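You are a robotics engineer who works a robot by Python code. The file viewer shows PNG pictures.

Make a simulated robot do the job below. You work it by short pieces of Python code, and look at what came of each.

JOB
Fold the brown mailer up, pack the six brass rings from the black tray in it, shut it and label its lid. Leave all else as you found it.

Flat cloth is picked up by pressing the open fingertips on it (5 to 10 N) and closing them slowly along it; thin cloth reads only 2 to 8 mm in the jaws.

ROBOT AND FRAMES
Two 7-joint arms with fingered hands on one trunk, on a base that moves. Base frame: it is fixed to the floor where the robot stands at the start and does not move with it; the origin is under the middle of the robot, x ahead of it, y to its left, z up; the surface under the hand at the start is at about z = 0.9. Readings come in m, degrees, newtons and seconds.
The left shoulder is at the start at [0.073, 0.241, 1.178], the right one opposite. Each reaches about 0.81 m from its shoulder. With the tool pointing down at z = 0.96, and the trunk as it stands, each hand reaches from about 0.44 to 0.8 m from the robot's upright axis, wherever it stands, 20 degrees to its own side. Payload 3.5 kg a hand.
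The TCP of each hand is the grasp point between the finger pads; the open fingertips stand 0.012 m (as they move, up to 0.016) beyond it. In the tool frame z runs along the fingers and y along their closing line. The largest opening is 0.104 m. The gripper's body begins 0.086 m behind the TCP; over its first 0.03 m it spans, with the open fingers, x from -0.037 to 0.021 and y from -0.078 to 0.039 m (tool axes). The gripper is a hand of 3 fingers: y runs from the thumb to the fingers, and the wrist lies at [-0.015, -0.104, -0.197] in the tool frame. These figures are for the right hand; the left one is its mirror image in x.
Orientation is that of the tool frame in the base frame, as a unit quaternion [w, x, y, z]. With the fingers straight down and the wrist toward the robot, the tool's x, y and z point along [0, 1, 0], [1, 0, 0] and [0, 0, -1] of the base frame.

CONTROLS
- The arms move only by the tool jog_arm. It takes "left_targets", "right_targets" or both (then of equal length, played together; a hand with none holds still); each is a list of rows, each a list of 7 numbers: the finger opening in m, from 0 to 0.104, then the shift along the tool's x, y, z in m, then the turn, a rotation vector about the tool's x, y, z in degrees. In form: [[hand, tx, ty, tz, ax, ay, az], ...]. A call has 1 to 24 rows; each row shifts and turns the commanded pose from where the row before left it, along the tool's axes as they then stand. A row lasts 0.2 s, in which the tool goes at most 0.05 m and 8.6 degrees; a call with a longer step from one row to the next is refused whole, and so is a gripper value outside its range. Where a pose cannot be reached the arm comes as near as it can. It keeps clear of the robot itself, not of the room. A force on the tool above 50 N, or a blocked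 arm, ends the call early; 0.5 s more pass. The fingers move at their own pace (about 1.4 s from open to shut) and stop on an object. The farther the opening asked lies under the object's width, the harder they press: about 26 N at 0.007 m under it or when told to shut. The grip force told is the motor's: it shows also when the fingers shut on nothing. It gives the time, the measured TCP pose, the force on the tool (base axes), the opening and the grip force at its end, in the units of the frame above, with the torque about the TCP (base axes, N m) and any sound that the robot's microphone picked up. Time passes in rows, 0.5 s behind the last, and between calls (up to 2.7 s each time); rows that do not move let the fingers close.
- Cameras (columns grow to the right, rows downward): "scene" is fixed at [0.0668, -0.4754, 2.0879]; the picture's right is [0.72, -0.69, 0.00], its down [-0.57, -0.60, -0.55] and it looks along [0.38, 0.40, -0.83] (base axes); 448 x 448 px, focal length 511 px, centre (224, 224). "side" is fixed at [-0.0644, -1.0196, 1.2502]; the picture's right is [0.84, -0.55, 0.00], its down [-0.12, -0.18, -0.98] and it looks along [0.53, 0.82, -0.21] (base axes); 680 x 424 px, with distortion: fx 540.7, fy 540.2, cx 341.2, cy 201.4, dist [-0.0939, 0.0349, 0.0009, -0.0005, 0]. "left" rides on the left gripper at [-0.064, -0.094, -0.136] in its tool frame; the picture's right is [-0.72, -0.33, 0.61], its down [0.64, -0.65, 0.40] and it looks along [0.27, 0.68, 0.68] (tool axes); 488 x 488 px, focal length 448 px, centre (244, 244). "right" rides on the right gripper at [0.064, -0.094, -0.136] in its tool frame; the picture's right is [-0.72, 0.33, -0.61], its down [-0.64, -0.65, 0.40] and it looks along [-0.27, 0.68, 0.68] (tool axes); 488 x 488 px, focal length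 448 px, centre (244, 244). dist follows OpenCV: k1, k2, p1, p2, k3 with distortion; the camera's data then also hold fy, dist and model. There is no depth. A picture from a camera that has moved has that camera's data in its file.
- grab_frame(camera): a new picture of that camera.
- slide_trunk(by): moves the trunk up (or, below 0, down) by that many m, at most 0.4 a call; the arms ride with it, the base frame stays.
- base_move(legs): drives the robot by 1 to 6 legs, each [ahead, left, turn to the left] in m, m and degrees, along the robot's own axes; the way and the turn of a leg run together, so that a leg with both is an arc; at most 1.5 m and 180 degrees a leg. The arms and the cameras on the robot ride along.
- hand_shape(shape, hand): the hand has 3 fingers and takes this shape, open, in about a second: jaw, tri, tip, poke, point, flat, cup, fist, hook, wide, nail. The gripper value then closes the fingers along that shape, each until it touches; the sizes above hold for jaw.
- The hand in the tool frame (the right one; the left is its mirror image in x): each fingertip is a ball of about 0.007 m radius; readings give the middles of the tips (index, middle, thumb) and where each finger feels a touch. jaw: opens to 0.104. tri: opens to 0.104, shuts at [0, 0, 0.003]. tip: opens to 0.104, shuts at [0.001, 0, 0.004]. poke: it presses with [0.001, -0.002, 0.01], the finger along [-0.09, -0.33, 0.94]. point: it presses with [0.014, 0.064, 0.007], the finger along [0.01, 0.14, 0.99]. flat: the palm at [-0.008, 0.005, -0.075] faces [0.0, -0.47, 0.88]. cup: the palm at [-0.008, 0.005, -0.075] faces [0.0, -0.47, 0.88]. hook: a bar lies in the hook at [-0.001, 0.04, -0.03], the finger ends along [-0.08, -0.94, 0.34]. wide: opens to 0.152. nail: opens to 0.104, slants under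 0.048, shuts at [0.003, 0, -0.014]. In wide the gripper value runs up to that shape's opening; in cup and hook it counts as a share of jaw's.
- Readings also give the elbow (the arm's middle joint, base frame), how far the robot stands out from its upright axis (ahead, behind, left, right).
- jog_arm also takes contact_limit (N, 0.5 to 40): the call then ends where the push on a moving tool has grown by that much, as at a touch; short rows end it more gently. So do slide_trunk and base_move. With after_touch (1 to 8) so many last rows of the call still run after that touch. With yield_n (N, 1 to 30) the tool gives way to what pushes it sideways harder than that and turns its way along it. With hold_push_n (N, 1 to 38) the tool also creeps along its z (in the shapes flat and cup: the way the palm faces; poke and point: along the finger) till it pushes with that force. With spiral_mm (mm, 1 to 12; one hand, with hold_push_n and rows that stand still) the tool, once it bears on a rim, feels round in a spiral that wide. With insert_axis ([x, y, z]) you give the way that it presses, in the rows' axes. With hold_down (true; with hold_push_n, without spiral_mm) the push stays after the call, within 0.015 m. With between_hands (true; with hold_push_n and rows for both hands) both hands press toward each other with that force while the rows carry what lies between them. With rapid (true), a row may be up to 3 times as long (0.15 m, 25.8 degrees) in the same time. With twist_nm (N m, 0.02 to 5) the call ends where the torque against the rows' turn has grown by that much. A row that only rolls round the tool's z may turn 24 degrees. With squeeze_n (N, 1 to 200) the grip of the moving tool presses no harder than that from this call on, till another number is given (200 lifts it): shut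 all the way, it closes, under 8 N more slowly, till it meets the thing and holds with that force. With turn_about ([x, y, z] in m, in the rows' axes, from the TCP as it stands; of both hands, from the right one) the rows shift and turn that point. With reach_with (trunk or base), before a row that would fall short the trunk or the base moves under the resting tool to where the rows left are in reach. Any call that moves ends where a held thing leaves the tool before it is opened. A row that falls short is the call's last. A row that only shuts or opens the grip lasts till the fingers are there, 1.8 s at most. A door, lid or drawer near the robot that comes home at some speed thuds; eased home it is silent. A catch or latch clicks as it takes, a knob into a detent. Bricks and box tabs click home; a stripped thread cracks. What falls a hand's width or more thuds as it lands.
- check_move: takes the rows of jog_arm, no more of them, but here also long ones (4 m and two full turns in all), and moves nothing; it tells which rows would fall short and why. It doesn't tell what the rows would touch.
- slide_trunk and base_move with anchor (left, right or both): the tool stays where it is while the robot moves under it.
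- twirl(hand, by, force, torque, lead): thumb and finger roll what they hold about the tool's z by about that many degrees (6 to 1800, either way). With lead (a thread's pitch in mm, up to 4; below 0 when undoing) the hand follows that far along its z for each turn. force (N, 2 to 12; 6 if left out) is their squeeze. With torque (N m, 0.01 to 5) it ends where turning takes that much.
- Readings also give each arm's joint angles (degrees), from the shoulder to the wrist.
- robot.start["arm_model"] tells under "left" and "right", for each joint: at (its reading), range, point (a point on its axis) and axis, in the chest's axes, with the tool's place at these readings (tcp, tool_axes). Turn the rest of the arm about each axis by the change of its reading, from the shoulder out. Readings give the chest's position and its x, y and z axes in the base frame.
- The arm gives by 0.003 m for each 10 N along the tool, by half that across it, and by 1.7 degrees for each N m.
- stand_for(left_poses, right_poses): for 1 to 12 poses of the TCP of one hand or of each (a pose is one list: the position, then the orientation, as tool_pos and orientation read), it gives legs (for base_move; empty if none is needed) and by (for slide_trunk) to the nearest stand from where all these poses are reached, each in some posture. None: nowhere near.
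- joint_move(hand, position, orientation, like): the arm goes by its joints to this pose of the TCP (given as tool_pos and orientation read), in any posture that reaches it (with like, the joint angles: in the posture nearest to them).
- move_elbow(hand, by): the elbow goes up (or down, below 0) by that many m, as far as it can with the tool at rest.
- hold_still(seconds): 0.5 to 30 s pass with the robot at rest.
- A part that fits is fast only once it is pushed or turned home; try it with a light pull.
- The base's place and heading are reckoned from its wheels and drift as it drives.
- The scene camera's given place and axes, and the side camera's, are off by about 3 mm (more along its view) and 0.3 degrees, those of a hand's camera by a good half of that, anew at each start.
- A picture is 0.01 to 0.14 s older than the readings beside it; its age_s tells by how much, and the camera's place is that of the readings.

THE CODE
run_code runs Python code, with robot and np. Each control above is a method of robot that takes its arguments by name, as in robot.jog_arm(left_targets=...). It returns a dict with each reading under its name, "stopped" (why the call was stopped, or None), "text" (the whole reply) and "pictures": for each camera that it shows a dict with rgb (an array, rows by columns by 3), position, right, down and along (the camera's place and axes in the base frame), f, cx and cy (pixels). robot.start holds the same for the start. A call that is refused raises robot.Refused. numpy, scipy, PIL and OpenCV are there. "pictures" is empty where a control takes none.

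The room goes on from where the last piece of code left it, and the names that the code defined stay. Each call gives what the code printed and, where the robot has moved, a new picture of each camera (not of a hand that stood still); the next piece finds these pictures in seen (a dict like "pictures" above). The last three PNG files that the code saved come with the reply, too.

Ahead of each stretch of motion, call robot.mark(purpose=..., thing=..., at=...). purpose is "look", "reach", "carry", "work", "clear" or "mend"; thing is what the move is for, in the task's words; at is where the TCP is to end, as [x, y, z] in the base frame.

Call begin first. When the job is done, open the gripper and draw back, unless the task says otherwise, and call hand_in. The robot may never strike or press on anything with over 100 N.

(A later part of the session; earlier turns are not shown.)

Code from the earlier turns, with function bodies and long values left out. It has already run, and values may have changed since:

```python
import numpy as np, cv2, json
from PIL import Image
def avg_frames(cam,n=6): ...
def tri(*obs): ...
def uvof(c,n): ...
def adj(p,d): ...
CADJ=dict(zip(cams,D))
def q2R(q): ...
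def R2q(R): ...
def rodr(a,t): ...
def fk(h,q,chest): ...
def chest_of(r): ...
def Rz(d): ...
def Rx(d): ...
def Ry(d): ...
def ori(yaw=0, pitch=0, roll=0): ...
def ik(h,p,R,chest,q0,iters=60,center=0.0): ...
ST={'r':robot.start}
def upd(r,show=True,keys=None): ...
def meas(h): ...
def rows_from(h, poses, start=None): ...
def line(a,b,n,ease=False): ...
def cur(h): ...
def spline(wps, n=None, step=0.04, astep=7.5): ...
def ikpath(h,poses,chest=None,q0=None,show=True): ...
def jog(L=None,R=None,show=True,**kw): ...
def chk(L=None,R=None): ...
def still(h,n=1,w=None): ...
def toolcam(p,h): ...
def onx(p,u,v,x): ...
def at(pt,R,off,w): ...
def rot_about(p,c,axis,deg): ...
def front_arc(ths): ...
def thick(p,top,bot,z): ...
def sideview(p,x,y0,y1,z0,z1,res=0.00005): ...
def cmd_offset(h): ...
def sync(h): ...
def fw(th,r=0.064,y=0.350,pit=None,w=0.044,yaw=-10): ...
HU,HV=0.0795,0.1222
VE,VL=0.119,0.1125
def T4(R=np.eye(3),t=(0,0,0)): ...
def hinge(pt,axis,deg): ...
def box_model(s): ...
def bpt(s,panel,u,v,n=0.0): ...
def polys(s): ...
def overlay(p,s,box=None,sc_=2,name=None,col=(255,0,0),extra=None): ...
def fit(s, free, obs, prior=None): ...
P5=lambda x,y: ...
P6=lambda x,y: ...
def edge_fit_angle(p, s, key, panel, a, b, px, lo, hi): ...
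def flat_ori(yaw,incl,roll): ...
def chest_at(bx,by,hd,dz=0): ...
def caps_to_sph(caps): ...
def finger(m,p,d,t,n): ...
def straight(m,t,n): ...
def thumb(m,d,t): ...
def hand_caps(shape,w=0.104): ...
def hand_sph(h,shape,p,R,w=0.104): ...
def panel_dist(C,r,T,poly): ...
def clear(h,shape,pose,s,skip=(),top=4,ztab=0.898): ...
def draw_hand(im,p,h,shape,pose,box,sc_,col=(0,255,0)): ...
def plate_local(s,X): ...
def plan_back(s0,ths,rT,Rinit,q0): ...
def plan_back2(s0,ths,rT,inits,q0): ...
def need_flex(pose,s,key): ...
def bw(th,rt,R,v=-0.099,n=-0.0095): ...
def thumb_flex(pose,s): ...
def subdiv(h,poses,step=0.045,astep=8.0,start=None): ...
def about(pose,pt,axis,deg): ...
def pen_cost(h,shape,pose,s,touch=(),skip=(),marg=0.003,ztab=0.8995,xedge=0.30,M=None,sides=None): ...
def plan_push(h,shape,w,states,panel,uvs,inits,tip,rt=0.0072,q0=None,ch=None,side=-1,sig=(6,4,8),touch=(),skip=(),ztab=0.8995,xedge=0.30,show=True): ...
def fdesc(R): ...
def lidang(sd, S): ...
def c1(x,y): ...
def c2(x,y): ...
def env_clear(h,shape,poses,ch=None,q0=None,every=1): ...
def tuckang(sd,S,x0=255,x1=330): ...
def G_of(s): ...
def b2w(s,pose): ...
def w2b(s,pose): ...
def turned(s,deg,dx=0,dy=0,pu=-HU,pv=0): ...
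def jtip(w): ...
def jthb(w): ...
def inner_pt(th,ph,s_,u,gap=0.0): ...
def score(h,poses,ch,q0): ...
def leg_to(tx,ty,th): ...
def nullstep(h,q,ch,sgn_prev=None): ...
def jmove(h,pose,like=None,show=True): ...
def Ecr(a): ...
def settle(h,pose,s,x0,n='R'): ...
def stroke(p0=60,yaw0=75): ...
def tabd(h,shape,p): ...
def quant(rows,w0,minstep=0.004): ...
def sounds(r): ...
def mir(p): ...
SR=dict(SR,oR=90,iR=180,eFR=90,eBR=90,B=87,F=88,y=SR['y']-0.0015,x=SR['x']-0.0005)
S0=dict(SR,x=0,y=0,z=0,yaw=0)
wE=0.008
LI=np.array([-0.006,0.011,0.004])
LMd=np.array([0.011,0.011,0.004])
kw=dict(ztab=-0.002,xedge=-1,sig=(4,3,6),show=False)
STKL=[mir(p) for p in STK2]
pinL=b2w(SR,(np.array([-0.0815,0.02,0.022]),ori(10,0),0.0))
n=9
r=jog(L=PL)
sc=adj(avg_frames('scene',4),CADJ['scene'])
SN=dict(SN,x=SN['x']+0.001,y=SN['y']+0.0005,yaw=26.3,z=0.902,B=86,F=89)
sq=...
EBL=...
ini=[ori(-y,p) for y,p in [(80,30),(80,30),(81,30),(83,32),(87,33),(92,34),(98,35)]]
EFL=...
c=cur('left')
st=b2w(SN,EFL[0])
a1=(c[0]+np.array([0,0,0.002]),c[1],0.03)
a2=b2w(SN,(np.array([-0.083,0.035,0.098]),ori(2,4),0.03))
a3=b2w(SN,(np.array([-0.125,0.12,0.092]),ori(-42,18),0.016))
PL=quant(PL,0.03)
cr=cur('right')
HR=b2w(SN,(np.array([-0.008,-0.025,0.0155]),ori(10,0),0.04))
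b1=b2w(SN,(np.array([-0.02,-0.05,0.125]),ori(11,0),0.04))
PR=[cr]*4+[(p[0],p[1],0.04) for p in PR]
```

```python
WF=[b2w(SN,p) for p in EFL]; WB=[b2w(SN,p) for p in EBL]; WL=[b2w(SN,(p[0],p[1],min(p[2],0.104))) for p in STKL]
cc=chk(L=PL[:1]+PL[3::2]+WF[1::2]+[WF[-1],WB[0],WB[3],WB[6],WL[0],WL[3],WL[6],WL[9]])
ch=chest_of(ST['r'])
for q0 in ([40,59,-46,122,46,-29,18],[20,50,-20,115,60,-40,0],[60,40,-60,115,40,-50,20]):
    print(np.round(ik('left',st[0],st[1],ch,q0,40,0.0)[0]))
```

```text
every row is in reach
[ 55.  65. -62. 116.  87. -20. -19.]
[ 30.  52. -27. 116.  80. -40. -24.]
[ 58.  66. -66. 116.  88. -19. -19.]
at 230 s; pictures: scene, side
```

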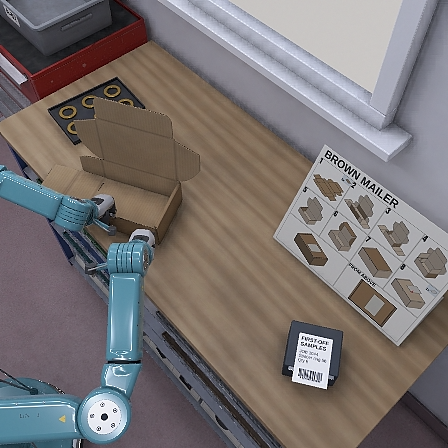

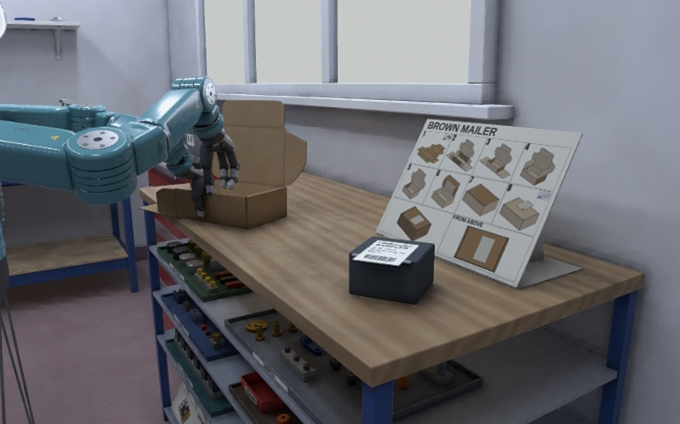

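```python
PL[0]=(c[0],c[1],0.03); PR[0]=(cr[0],cr[1],0.05)
robot.mark(purpose='reach',thing='mailer front left ear',at=[float(x) for x in st[0]])
r=jog(L=PL,R=PR); print(r.get('right_touch'),sounds(r))
if not r['stopped']:
    robot.mark(purpose='work',thing='mailer floor',at=[float(x) for x in HR[0]])
    r=jog(R=still('right',5),hold_push_n=22,hold_down=True); print(r.get('right_touch'))
pl=avg_frames('left',3); pr=avg_frames('right',3); sc=adj(avg_frames('scene',4),CADJ['scene'])
overlay(pl,SN,None,2,'a.png'); overlay(pr,SN,None,2,'b.png'); overlay(sc,dict(SN,z=0.9),(20,120,200,270),5,'c.png')
```

```text
t 234.5 stopped None
  left [0.2682, 0.4239, 0.9419] F [0.1, -0.4, -0.4] w 0.0104 0.0 q [105, 65, -121, 115, 26, 2, 54]
  right [0.4558, 0.2809, 0.9206] F [-0.1, 0.5, -0.5] w 0.041 0.0 q [90, -6, -80, 28, 79, -51, -4]
  extra {"left joints allow a turn about the tool's z of": [280.0, -160.0], "right joints allow a turn about the tool's z of": [50.0, 0.0]}
   left meas-cmd mm [2.  2.9 1.7] deg [-0.   0.1 -0.3] tips [[-0.0057, 0.0075, 0.0033], [0.0111, 0.0112, 0.0026], [0.0009, -0.0079, 0.0015]]
   right meas-cmd mm [1.  2.6 3.1] deg [-0.2  0.2  0.2] tips [[0.0054, 0.0277, 0.0036], [-0.0106, 0.0257, 0.0021], [-0.0002, -0.0273, 0.003]]
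None {}
t 236.3 stopped None
  left [0.2665, 0.4224, 0.9415] F [0.3, -0.2, -0.1] w 0.0072 0.3 q [104, 65, -121, 115, 26, 2, 54]
  right [0.4552, 0.2819, 0.9136] F [1.1, -2.1, 20.9] w 0.0413 0.0 q [89, -7, -80, 25, 80, -50, -6]
  extra {'left_mean force': [-0.09, -0.11, 0.23], 'right_mean force': [0.16, -1.57, 15.34], 'right_still pressing with': 22, 'right_touch': [[0.0107, 0.0281, 0.0119], None, [0.0028, -0.0307, 0.0113]], "right joints allow a turn about the tool's z of": [40.0, 0.0]}
   right meas-cmd mm [ 0.4  3.6 -3.9] deg [ 0.1 -0.1 -0.1] tips [[0.0054, 0.0277, 0.0036], [-0.0106, 0.0257, 0.0021], [-0.0011, -0.0284, 0.0023]]
   (cmd reset to measured)
[[0.0107, 0.0281, 0.0119], None, [0.0028, -0.0307, 0.0113]]
at 236 s; pictures: scene, right, left, side, a.png, b.png, c.png
```

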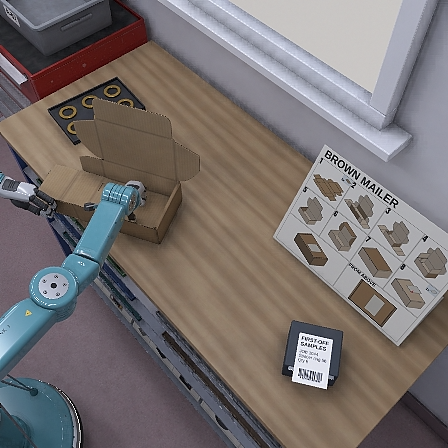

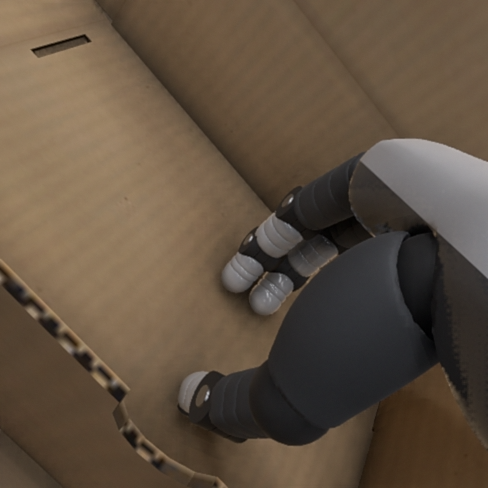

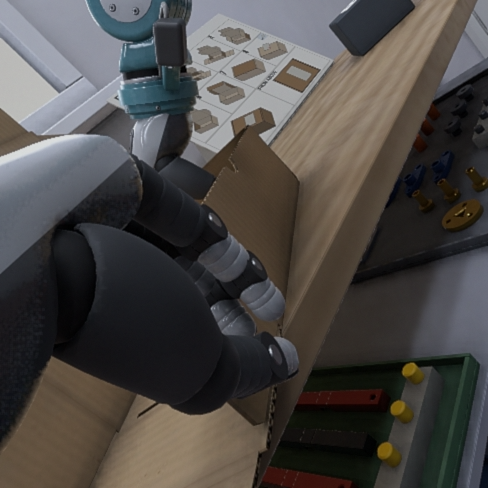

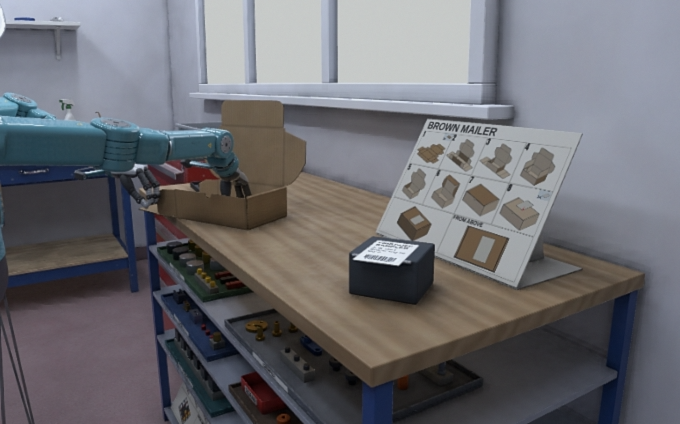

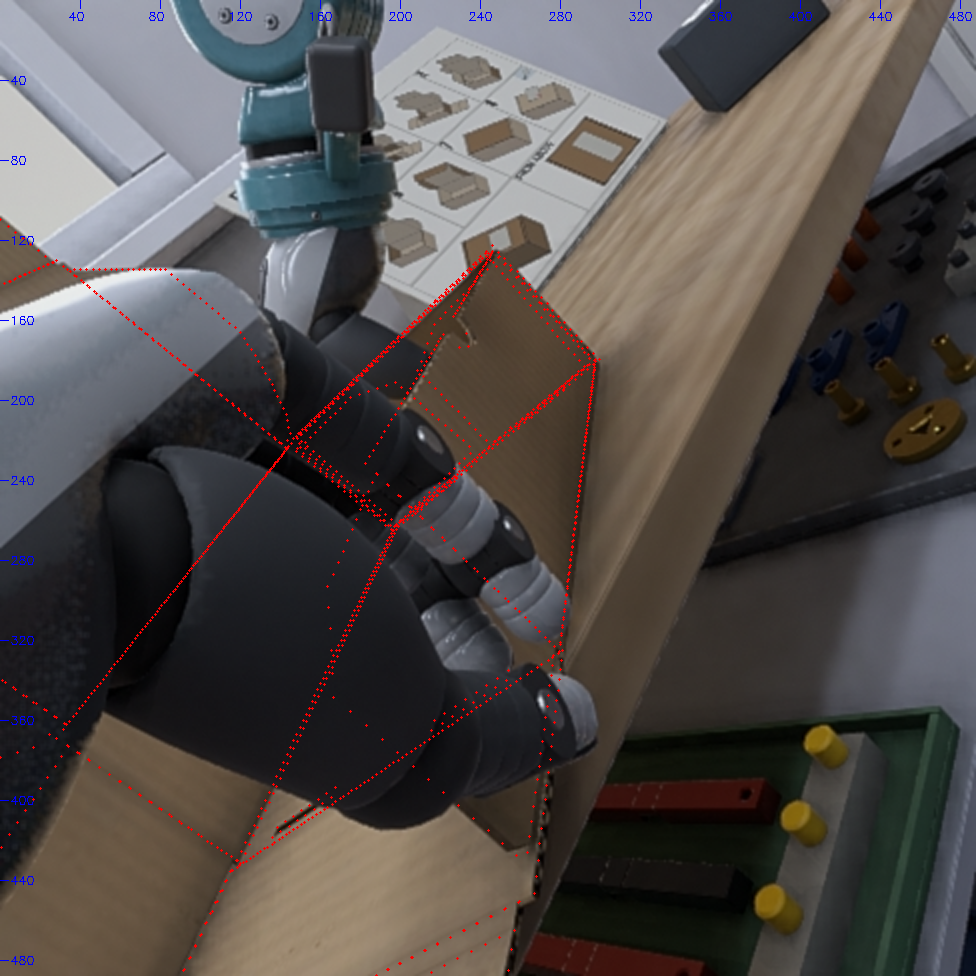

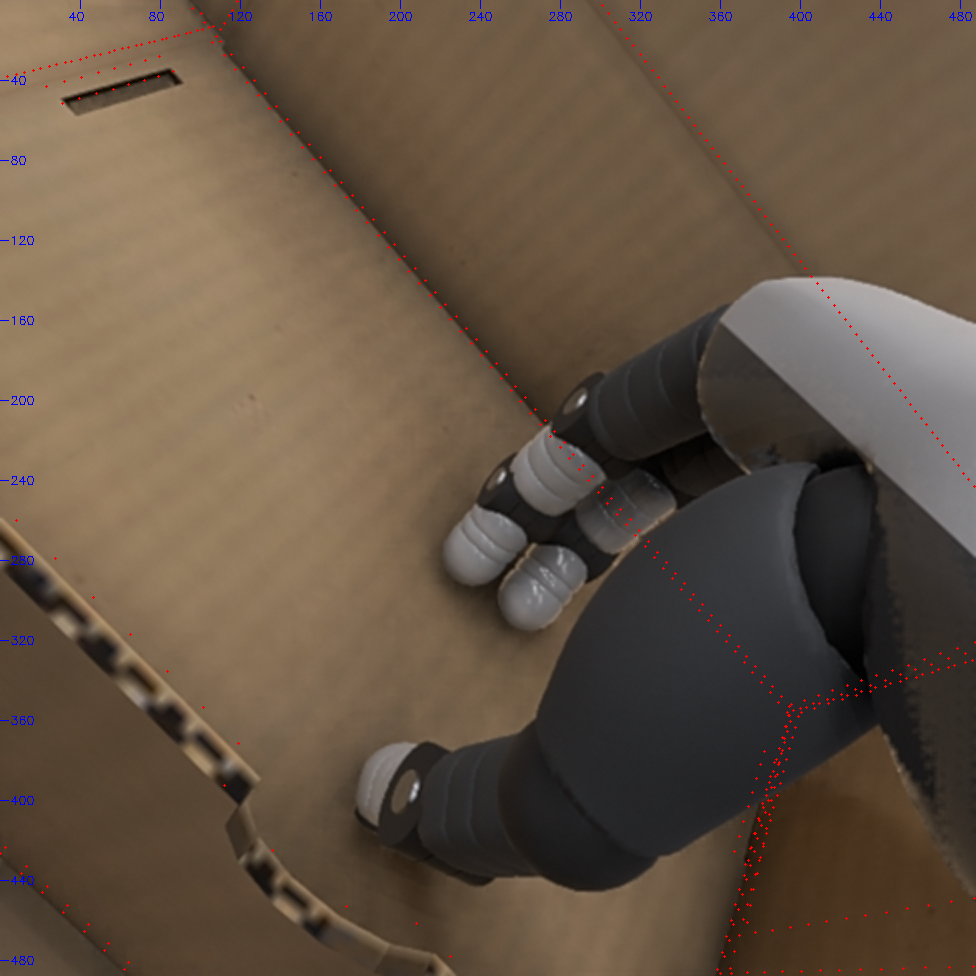

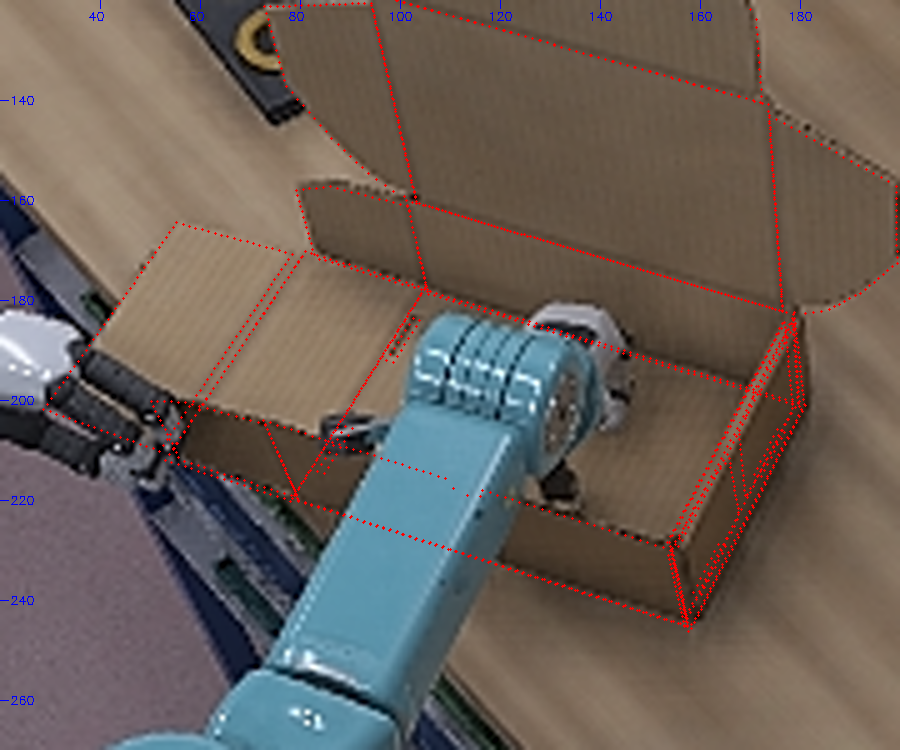

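```python
def B(p,y,pit,w=wE,s=None): return b2w(s or SN,(np.array(p,float),ori(y,pit),w))
PA=spline([cur('left')]+WF[1:],step=0.016,astep=6)
link=spline([WF[-1],B((-0.030,0.150,0.037),-96,34),B((0.02,0.205,0.042),-90,33),B((0.08,0.222,0.041),-86,32),B((0.106,0.208,0.039),-84,32),WB[0]],step=0.028,astep=7)
PBk=spline(WB,step=0.016,astep=6)
print(len(PA),len(link),len(PBk))
for p in link: print(np.round(w2b(SN,p)[0],3),clear('left','jaw',p,dict(SN,eFL=86),top=2,ztab=0))
cc=chk(L=PA+link); cc=chk(L=PA[::2]+link[::2]+PBk[::2]+[WL[0],WL[3],WL[6],WL[9]])
```

```text
10 9 10
[-0.037  0.127  0.035] [(-7, 'eFL', 'i2'), (17, 'oL', 'th3')]
[-0.032  0.145  0.037] [(-2, 'eFL', 'm2'), (19, 'oL', 'th3')]
[-0.02   0.165  0.039] [(18, 'eFL', 'm2'), (21, 'oL', 'th3')]
[-0.     0.187  0.041] [(23, 'oL', 'th3'), (24, 'sL', 'th3')]
[0.021 0.206 0.042] [(24, 'iL', 'th3'), (25, 'sL', 'th3')]
[0.047 0.22  0.042] [(19, 'eBL', 'm2'), (24, 'iL', 'th3')]
[0.075 0.224 0.041] [(8, 'eBL', 'm2'), (24, 'iL', 'th3')]
[0.1   0.212 0.04 ] [(3, 'eBL', 'i2'), (30, 'iL', 'th3')]
[0.107 0.189 0.037] [(9, 'eBL', 'i2'), (22, 'dL', 'i1')]
every row is in reach
every row is in reach
at 236 s; pictures: scene, side
```

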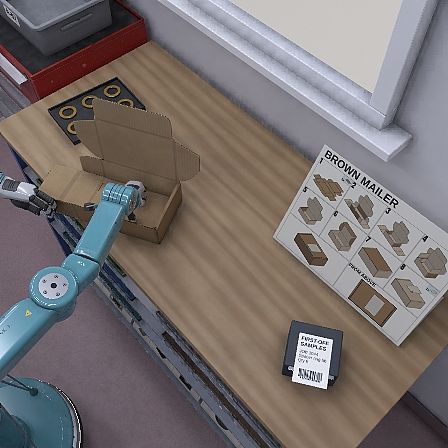

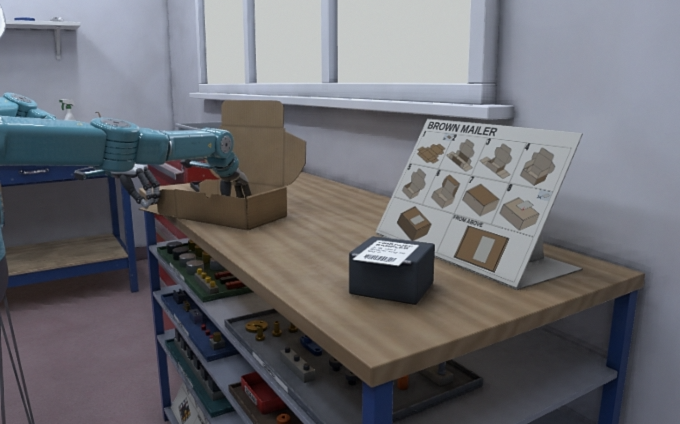

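```python
link=spline([WF[-1],B((-0.030,0.150,0.037),-96,34),B((0.02,0.208,0.042),-90,33),B((0.08,0.229,0.041),-86,32),B((0.110,0.213,0.039),-84,32),WB[0]],step=0.028,astep=7)
robot.mark(purpose='work',thing='mailer front left ear',at=[float(x) for x in WF[-1][0]])
r=jog(L=PA+[PA[-1]]*2); print(r.get('left_touch'))
sc1=adj(avg_frames('scene',2),CADJ['scene'])
if not r['stopped']:
    robot.mark(purpose='reach',thing='mailer rear left ear',at=[float(x) for x in WB[0][0]])
    r=jog(L=link)
sc=adj(avg_frames('scene',3),CADJ['scene'])
a=overlay(sc1,dict(SN,z=0.9,eFL=128),(30,140,150,240),6); b=overlay(sc,dict(SN,z=0.9,eFL=86),(30,140,150,240),6); Image.fromarray(np.hstack([a,b])).save('a.png')
overlay(avg_frames('left',2),dict(SN,eFL=86),None,2,'b.png')
```

```text
t 239.2 stopped None
  left [0.3697, 0.3877, 0.9365] F [-0.5, 2.0, 0.5] w 0.0073 0.0 q [92, 28, -122, 43, 20, 69, 68]
  right [0.4556, 0.2824, 0.914] F [1.8, -0.5, 22.6] w 0.0408 0.0 q [89, -7, -79, 24, 80, -50, -7]
  extra {'left_mean force': [0.06, 1.57, 0.27], 'left_touch': [[-0.0102, 0.017, 0.0064], None, None], 'right_mean force': [2.05, -0.99, 22.33], 'right_still pressing with': 22, 'right_touch': [[0.0102, 0.0283, 0.0121], None, [0.0027, -0.0316, 0.0123]], "left joints allow a turn about the tool's z of": [10.0, -210.0]}
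   left meas-cmd mm [-1.3  1.5  1.1] deg [ 0.1  0.  -0.2] tips [[-0.0065, 0.0099, 0.0039], [0.0113, 0.0111, 0.0038], [0.0001, -0.0116, 0.0034]]
[[-0.0102, 0.017, 0.0064], None, None]
t 241.8 stopped None
  left [0.4622, 0.5214, 0.9414] F [-0.3, 0.4, -0.2] w 0.0082 0.0 q [90, 27, -123, 19, 18, 65, 80]
  right [0.4547, 0.2822, 0.9135] F [-1.6, -2.8, 21.8] w 0.0387 1.3 q [89, -7, -79, 25, 80, -50, -7]
  extra {'right_still pressing with': 22, 'right_touch': [[0.0102, 0.0241, 0.0108], [-0.0078, 0.0239, 0.011], [0.003, -0.0301, 0.0113]], "left joints allow a turn about the tool's z of": [0.0, -160.0]}
   left meas-cmd mm [-0.8  0.3  2.2] deg [-0.   0.1 -0.2] tips [[-0.0062, 0.0115, 0.0045], [0.0113, 0.0111, 0.0038], [0.0001, -0.0116, 0.0034]]
at 242 s; pictures: scene, left, side, a.png, b.png
```

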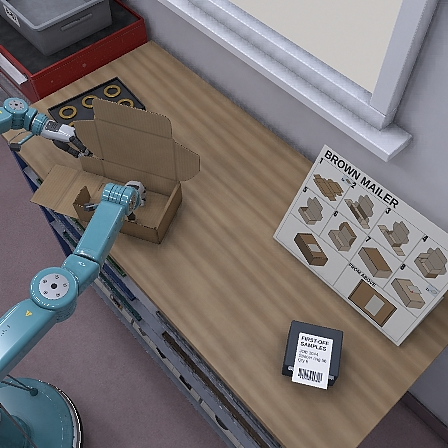

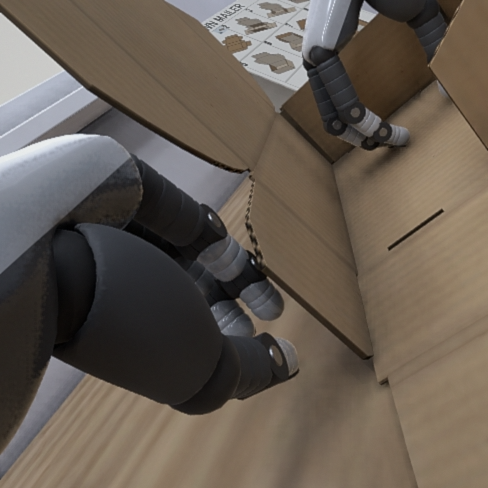

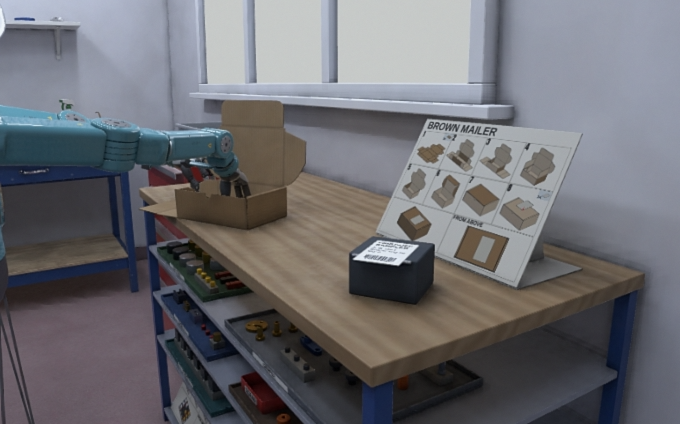

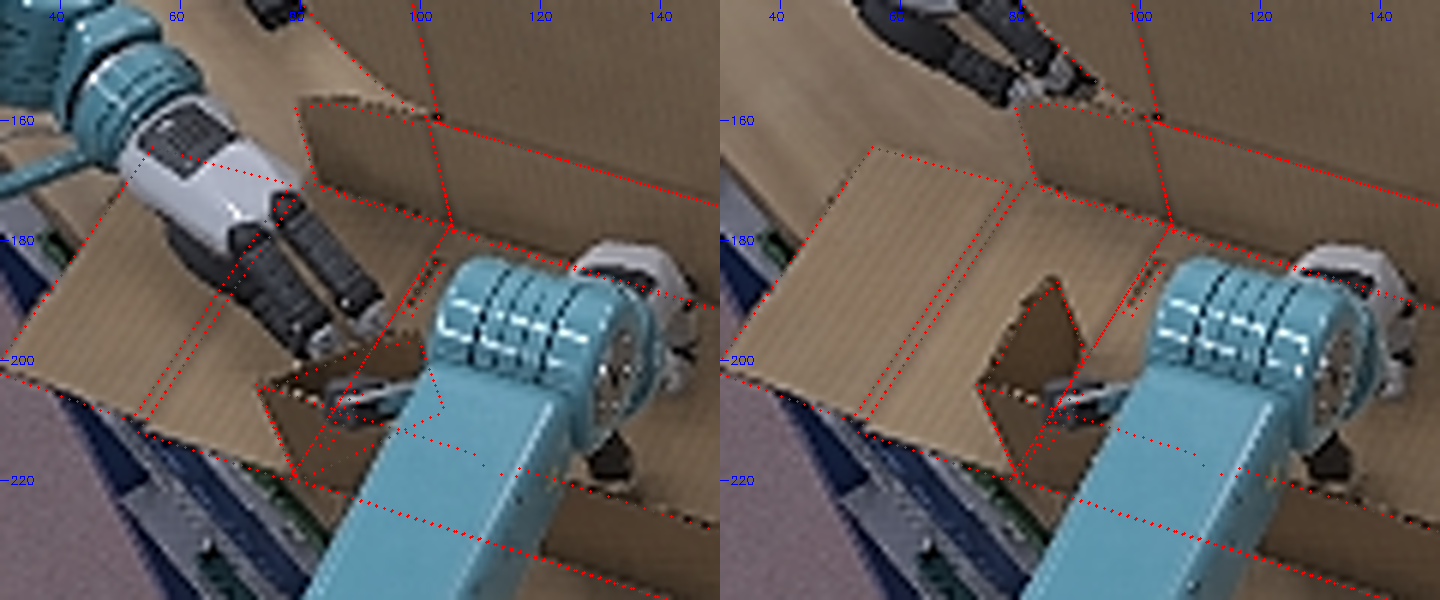

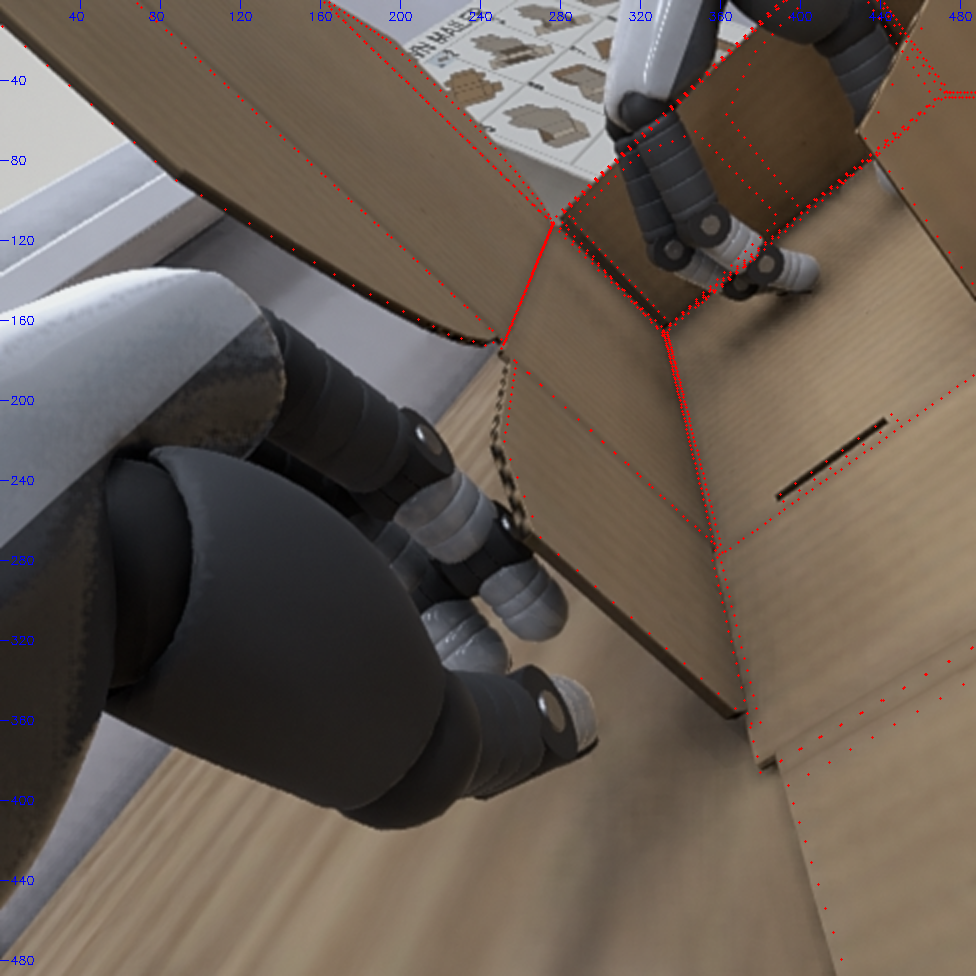

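```python
S0=dict(S0,oR=0,iR=0)
def strokeL():
    out=[]
    for th,ph,s_,u,gap,pit,yw,w in [(0,0,0.058,-0.052,0.022,60,75,0.104),(20,5,0.052,-0.046,0.008,60,75,0.104),(40,24,0.050,-0.031,0,56,78,0.094),(60,34,0.050,-0.02,0,48,81,0.08),(88,38,0.051,-0.012,-0.002,40,84,0.072),(90,64,0.053,-0.01,-0.001,38,87,0.072)]:
        out.append(at(inner_pt(th,ph,s_,u,gap),ori(yw,pit),jtip(w),w))
    for ph,zt,s_ in [(90,0.053,0.054),(120,0.040,0.058),(145,0.026,0.064)]:
        f=inner_pt(90,ph,s_,-0.01); t=np.array([-0.01,-0.1312,zt]); d=f-t; w=np.linalg.norm(d)-0.015
        out.append(at(t,ori(90,np.degrees(np.arctan2(d[2],d[1]))),jthb(w),w))
    fin=[]
    for wc,wa,pit in [(0.033,0.039,9),(0.026,0.033,11),(0.019,0.026,13),(0.012,0.020,16),(0.005,0.015,19),(0.0,0.011,21),(0.0,0.007,22)]:
        p=at(np.array([-0.01,-0.1312,0.026]),ori(90,pit),jthb(wa),wc); fin.append(p)
    return [mir(p) for p in out],[mir(p) for p in fin]
SKL,FINL=strokeL()
for p in SKL[-3:]+FINL: print(np.round(p[0],4),round(p[2],3),np.round(np.degrees(np.arcsin(p[1][2,1])),1))
WL=[b2w(SN,p) for p in SKL]
preL=b2w(SN,(SKL[0][0]+np.array([-0.008,0.035,0.004]),SKL[0][1],0.104))
PBk=spline([cur('left')]+WB[1:],step=0.016,astep=6)
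out=spline([WB[-1],B((0.026,0.145,0.038),-68,36),B((-0.02,0.24,0.055),-72,42,0.03),B((-0.07,0.335,0.025),-75,52,0.075),preL,WL[0]],step=0.03,astep=7)
out=quant(out,wE); print(len(PBk),len(out))
S=dict(SN,eFL=87,eBL=86)
for p in out: print(np.round(w2b(SN,p)[0],3),round(p[2],3),tabd('left','jaw',p),clear('left','jaw',p,S,top=2,ztab=0))
cc=chk(L=PBk[::2]+out[::2]+WL+[b2w(SN,FINL[-1])])
rows=spline(WL,step=0.02,astep=6); print([tabd('left','jaw',p)[0] for p in rows])
```

```text
[-0.01    0.0985  0.0752] 0.063 29.7
[-0.01    0.0971  0.0531] 0.057 16.3
[-0.01    0.1017  0.0325] 0.044 6.8
[-0.01    0.1045  0.0333] 0.033 9.0
[-0.01    0.1077  0.0336] 0.026 11.0
[-0.01    0.1114  0.0336] 0.019 13.0
[-0.01    0.1147  0.0338] 0.012 16.0
[-0.01    0.1175  0.0339] 0.005 19.0
[-0.01    0.1197  0.0336] 0.0 21.0
[-0.01    0.1217  0.0331] 0.0 22.0
10 14
[0.028 0.133 0.037] 0.008 (21, 'th3') [(-8, 'eBL', 'i2'), (19, 'oL', 'th3')]
[0.022 0.159 0.04 ] 0.008 (24, 'th3') [(12, 'eBL', 'i2'), (22, 'oL', 'th3')]
[0.01  0.184 0.046] 0.017 (27, 'th3') [(25, 'oL', 'th3'), (26, 'sL', 'th3')]
[-0.003  0.21   0.052] 0.023 (30, 'th3') [(28, 'iL', 'th3'), (30, 'sL', 'th3')]
[-0.017  0.234  0.055] 0.029 (32, 'th3') [(29, 'iL', 'th3'), (46, 'sL', 'th3')]
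[-0.031  0.262  0.053] 0.039 (40, 'th3') [(24, 'iL', 'th3'), (68, 'sL', 'th3')]
[-0.048  0.294  0.047] 0.05 (61, 'th3') [(26, 'iL', 'th3'), (83, 'sL', 'i3')]
[-0.063  0.321  0.038] 0.062 (76, 'm3') [(49, 'iL', 'th3'), (98, 'sL', 'i3')]
[-0.07   0.335  0.027] 0.073 (79, 'm3') [(54, 'iL', 'i3'), (104, 'sL', 'i3')]
[-0.07   0.335  0.005] 0.082 (67, 'm3') [(38, 'iL', 'i3'), (95, 'sL', 'i3')]
[-0.07   0.335 -0.031] 0.09 (54, 'm3') [(11, 'iL', 'i3'), (85, 'sL', 'i3')]
[-0.071  0.334 -0.065] 0.098 (52, 'm3') [(15, 'iL', 'i3'), (85, 'sL', 'i3')]
[-0.07   0.33  -0.078] 0.104 (50, 'm3') [(18, 'iL', 'i2'), (84, 'sL', 'i3')]
[-0.063  0.298 -0.081] 0.104 (29, 'm3') [(2, 'iL', 'i2'), (55, 'sL', 'i3')]
every row is in reach
[28, 27, 34, 45, 57, 48, 38, 33, 36, 44, 51, 58, 64, 67, 63, 53, 47, 42, 36, 29, 20]
at 242 s; pictures: scene, side
```

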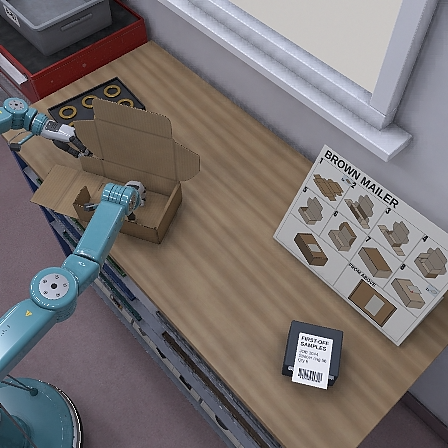

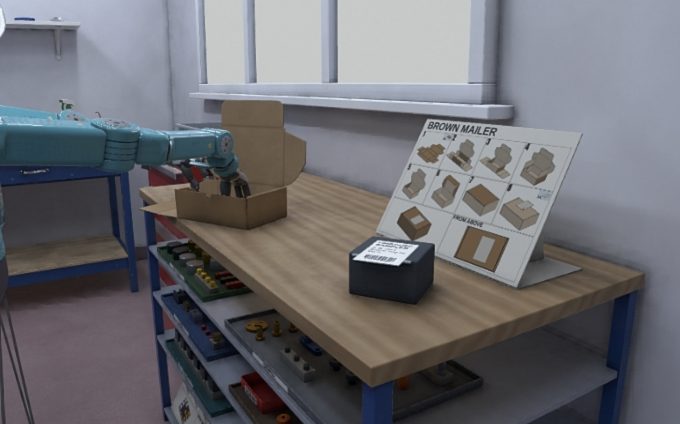

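```python
robot.mark(purpose='work',thing='mailer rear left ear',at=[float(x) for x in WB[-1][0]])
r=jog(L=PBk+[PBk[-1]]*2); print(r.get('left_touch'))
sc1=adj(avg_frames('scene',2),CADJ['scene'])
if not r['stopped']:
    robot.mark(purpose='reach',thing='mailer left side wall',at=[float(x) for x in WL[0][0]])
    r=jog(L=out[:5])
sc=adj(avg_frames('scene',3),CADJ['scene'])
a=overlay(sc1,dict(S,z=0.9,eBL=128),(30,140,150,240),6); b=overlay(sc,dict(S,z=0.9),(30,140,150,240),6); Image.fromarray(np.hstack([a,b])).save('a.png')
pl=avg_frames('left',3); overlay(pl,S,None,2,'b.png')
```

```text
t 244.7 stopped None
  left [0.4301, 0.4112, 0.9401] F [-0.8, 0.4, -1.6] w 0.0072 0.0 q [66, 45, -71, 88, 21, -11, 47]
  right [0.4557, 0.2826, 0.9144] F [-1.2, -2.7, 21.5] w 0.0395 0.7 q [89, -7, -79, 25, 80, -49, -7]
  extra {'left_mean force': [-0.9, 0.54, -0.36], 'left_touch': [None, [0.0122, 0.0311, -0.0003], None], 'right_mean force': [-1.32, -1.96, 21.56], 'right_still pressing with': 22, 'right_touch': [[0.0106, 0.0246, 0.012], [-0.0075, 0.0229, 0.0122], [0.0029, -0.0324, 0.0112]], "left joints allow a turn about the tool's z of": [300.0, -210.0]}
   left meas-cmd mm [-1.7 -0.9  3.7] deg [-0.  -0.2 -0.1] tips [[-0.0062, 0.0115, 0.0045], [0.0097, 0.0108, 0.0041], [0.0001, -0.0116, 0.0034]]
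[None, [0.0122, 0.0311, -0.0003], None]
t 246.2 stopped None
  left [0.3311, 0.5094, 0.9607] F [0.2, -0.1, -0.2] w 0.0264 0.0 q [90, 70, -106, 100, 32, 18, 46]
  right [0.4557, 0.2825, 0.9144] F [-0.9, -1.7, 21.7] w 0.0395 0.2 q [89, -8, -79, 24, 80, -49, -8]
  extra {'right_still pressing with': 22, 'right_touch': [[0.0098, 0.0246, 0.0124], [-0.0092, 0.0238, 0.0121], [0.0031, -0.0315, 0.0108]], "left joints allow a turn about the tool's z of": [270.0, -10.0]}
   left meas-cmd mm [-0.5  2.5  3.8] deg [ 0.4 -0.2 -0. ] tips [[-0.0059, 0.0206, 0.0045], [0.0112, 0.021, 0.0041], [0.001, -0.0221, 0.0029]]
at 246 s; pictures: scene, left, side, a.png, b.png
```

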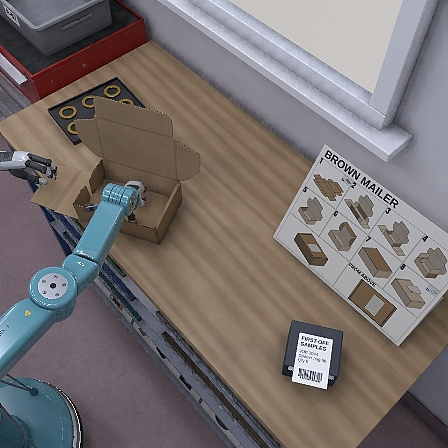

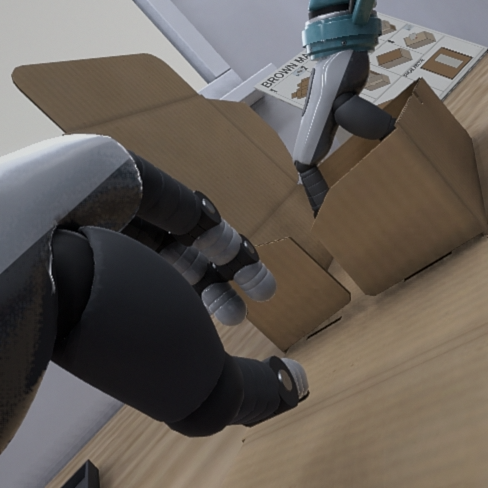

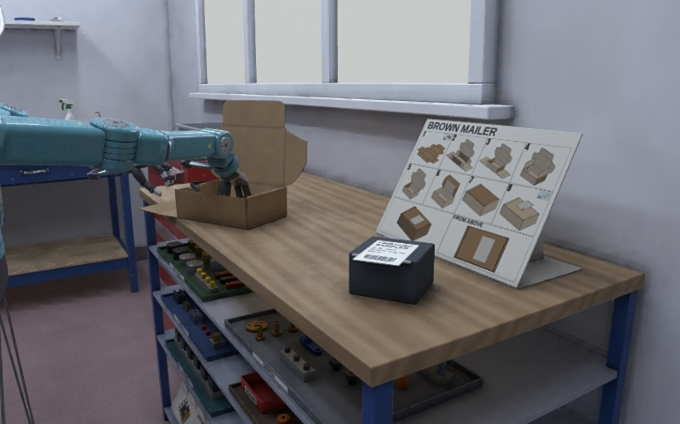

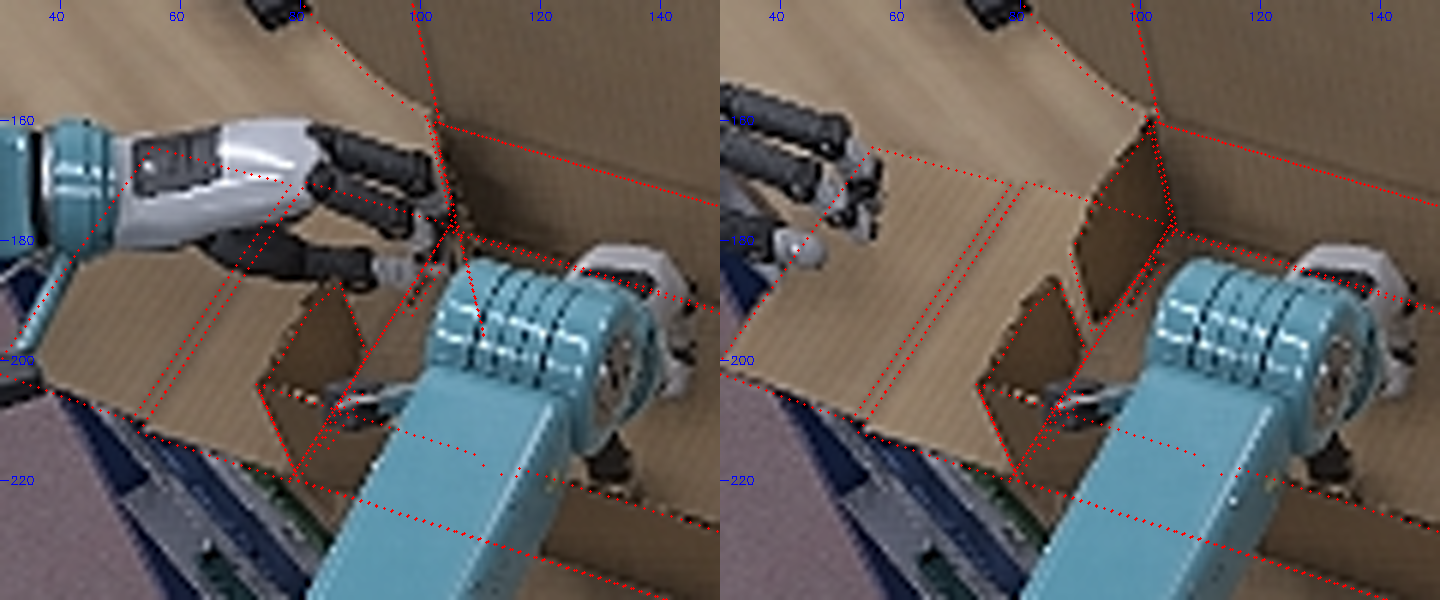

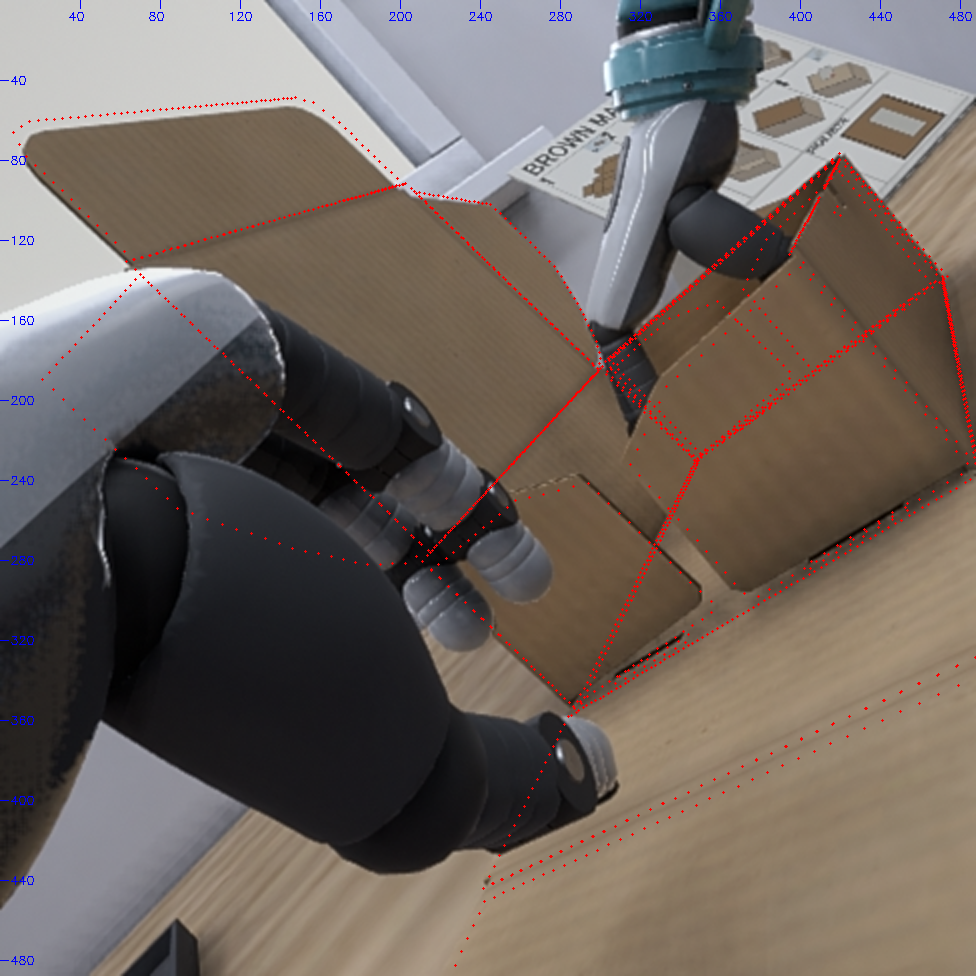

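```python
G=G_of(SN); ub,vb=G[:3,0],G[:3,1]
SN=dict(SN,x=SN['x']-0.0015*vb[0],y=SN['y']-0.0015*vb[1]); S=dict(SN,eFL=88,eBL=87)
WL=[b2w(SN,p) for p in SKL]
rows=quant(spline(WL[:5],step=0.02,astep=6),0.104); print(len(out[5:]),len(rows))
cc=chk(L=out[5:]+rows)
c2=chk(L=out[5::2]+WL+[b2w(SN,FINL[-1])])
if 'every row is in reach' in cc['text'] and 'every row is in reach' in c2['text']:
    r=jog(L=out[5:],show=False); print(r['stopped'],r['left_joint angles'],np.round((meas('left')[0]-out[-1][0])*1e3,1))
    if not r['stopped']:
        robot.mark(purpose='work',thing='mailer left side wall',at=[float(x) for x in b2w(SN,FINL[-1])[0]])
        r=jog(L=rows); print(r.get('left_touch'))
    sc=adj(avg_frames('scene',3),CADJ['scene']); S=dict(S,oL=88,iL=40)
    overlay(sc,dict(S,z=0.9),(30,120,170,250),6,'a.png'); overlay(avg_frames('left',2),S,None,2,'b.png')
```

```text
9 15
every row is in reach
every row is in reach
None [59.5, 58.9, -108.7, 71.1, 51.4, 67.0, 18.0] [-1.8  3.2  1.3]
t 252.1 stopped None
  left [0.3765, 0.4168, 1.0108] F [-0.3, 1.6, 1.3] w 0.0725 0.0 q [108, 50, -121, 87, 28, 25, 62]
  right [0.4558, 0.2827, 0.9144] F [-1.2, -2.3, 20.4] w 0.0399 0.5 q [89, -7, -79, 24, 80, -49, -7]
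  extra {'left_touch': [[-0.0102, 0.0486, 0.0115], None, None], 'right_still pressing with': 22, 'right_touch': [[0.0105, 0.0251, 0.0122], [-0.0078, 0.0235, 0.0125], [0.0031, -0.0321, 0.0111]], "left joints allow a turn about the tool's z of": [360.0, -200.0]}
   left meas-cmd mm [0.3 2.5 3.5] deg [-0.2 -0.   0.1] tips [[-0.0057, 0.0448, 0.0042], [0.0112, 0.0433, 0.0044], [0.0, -0.0446, 0.0033]]
[[-0.0102, 0.0486, 0.0115], None, None]
at 252 s; pictures: scene, left, side, a.png, b.png
```

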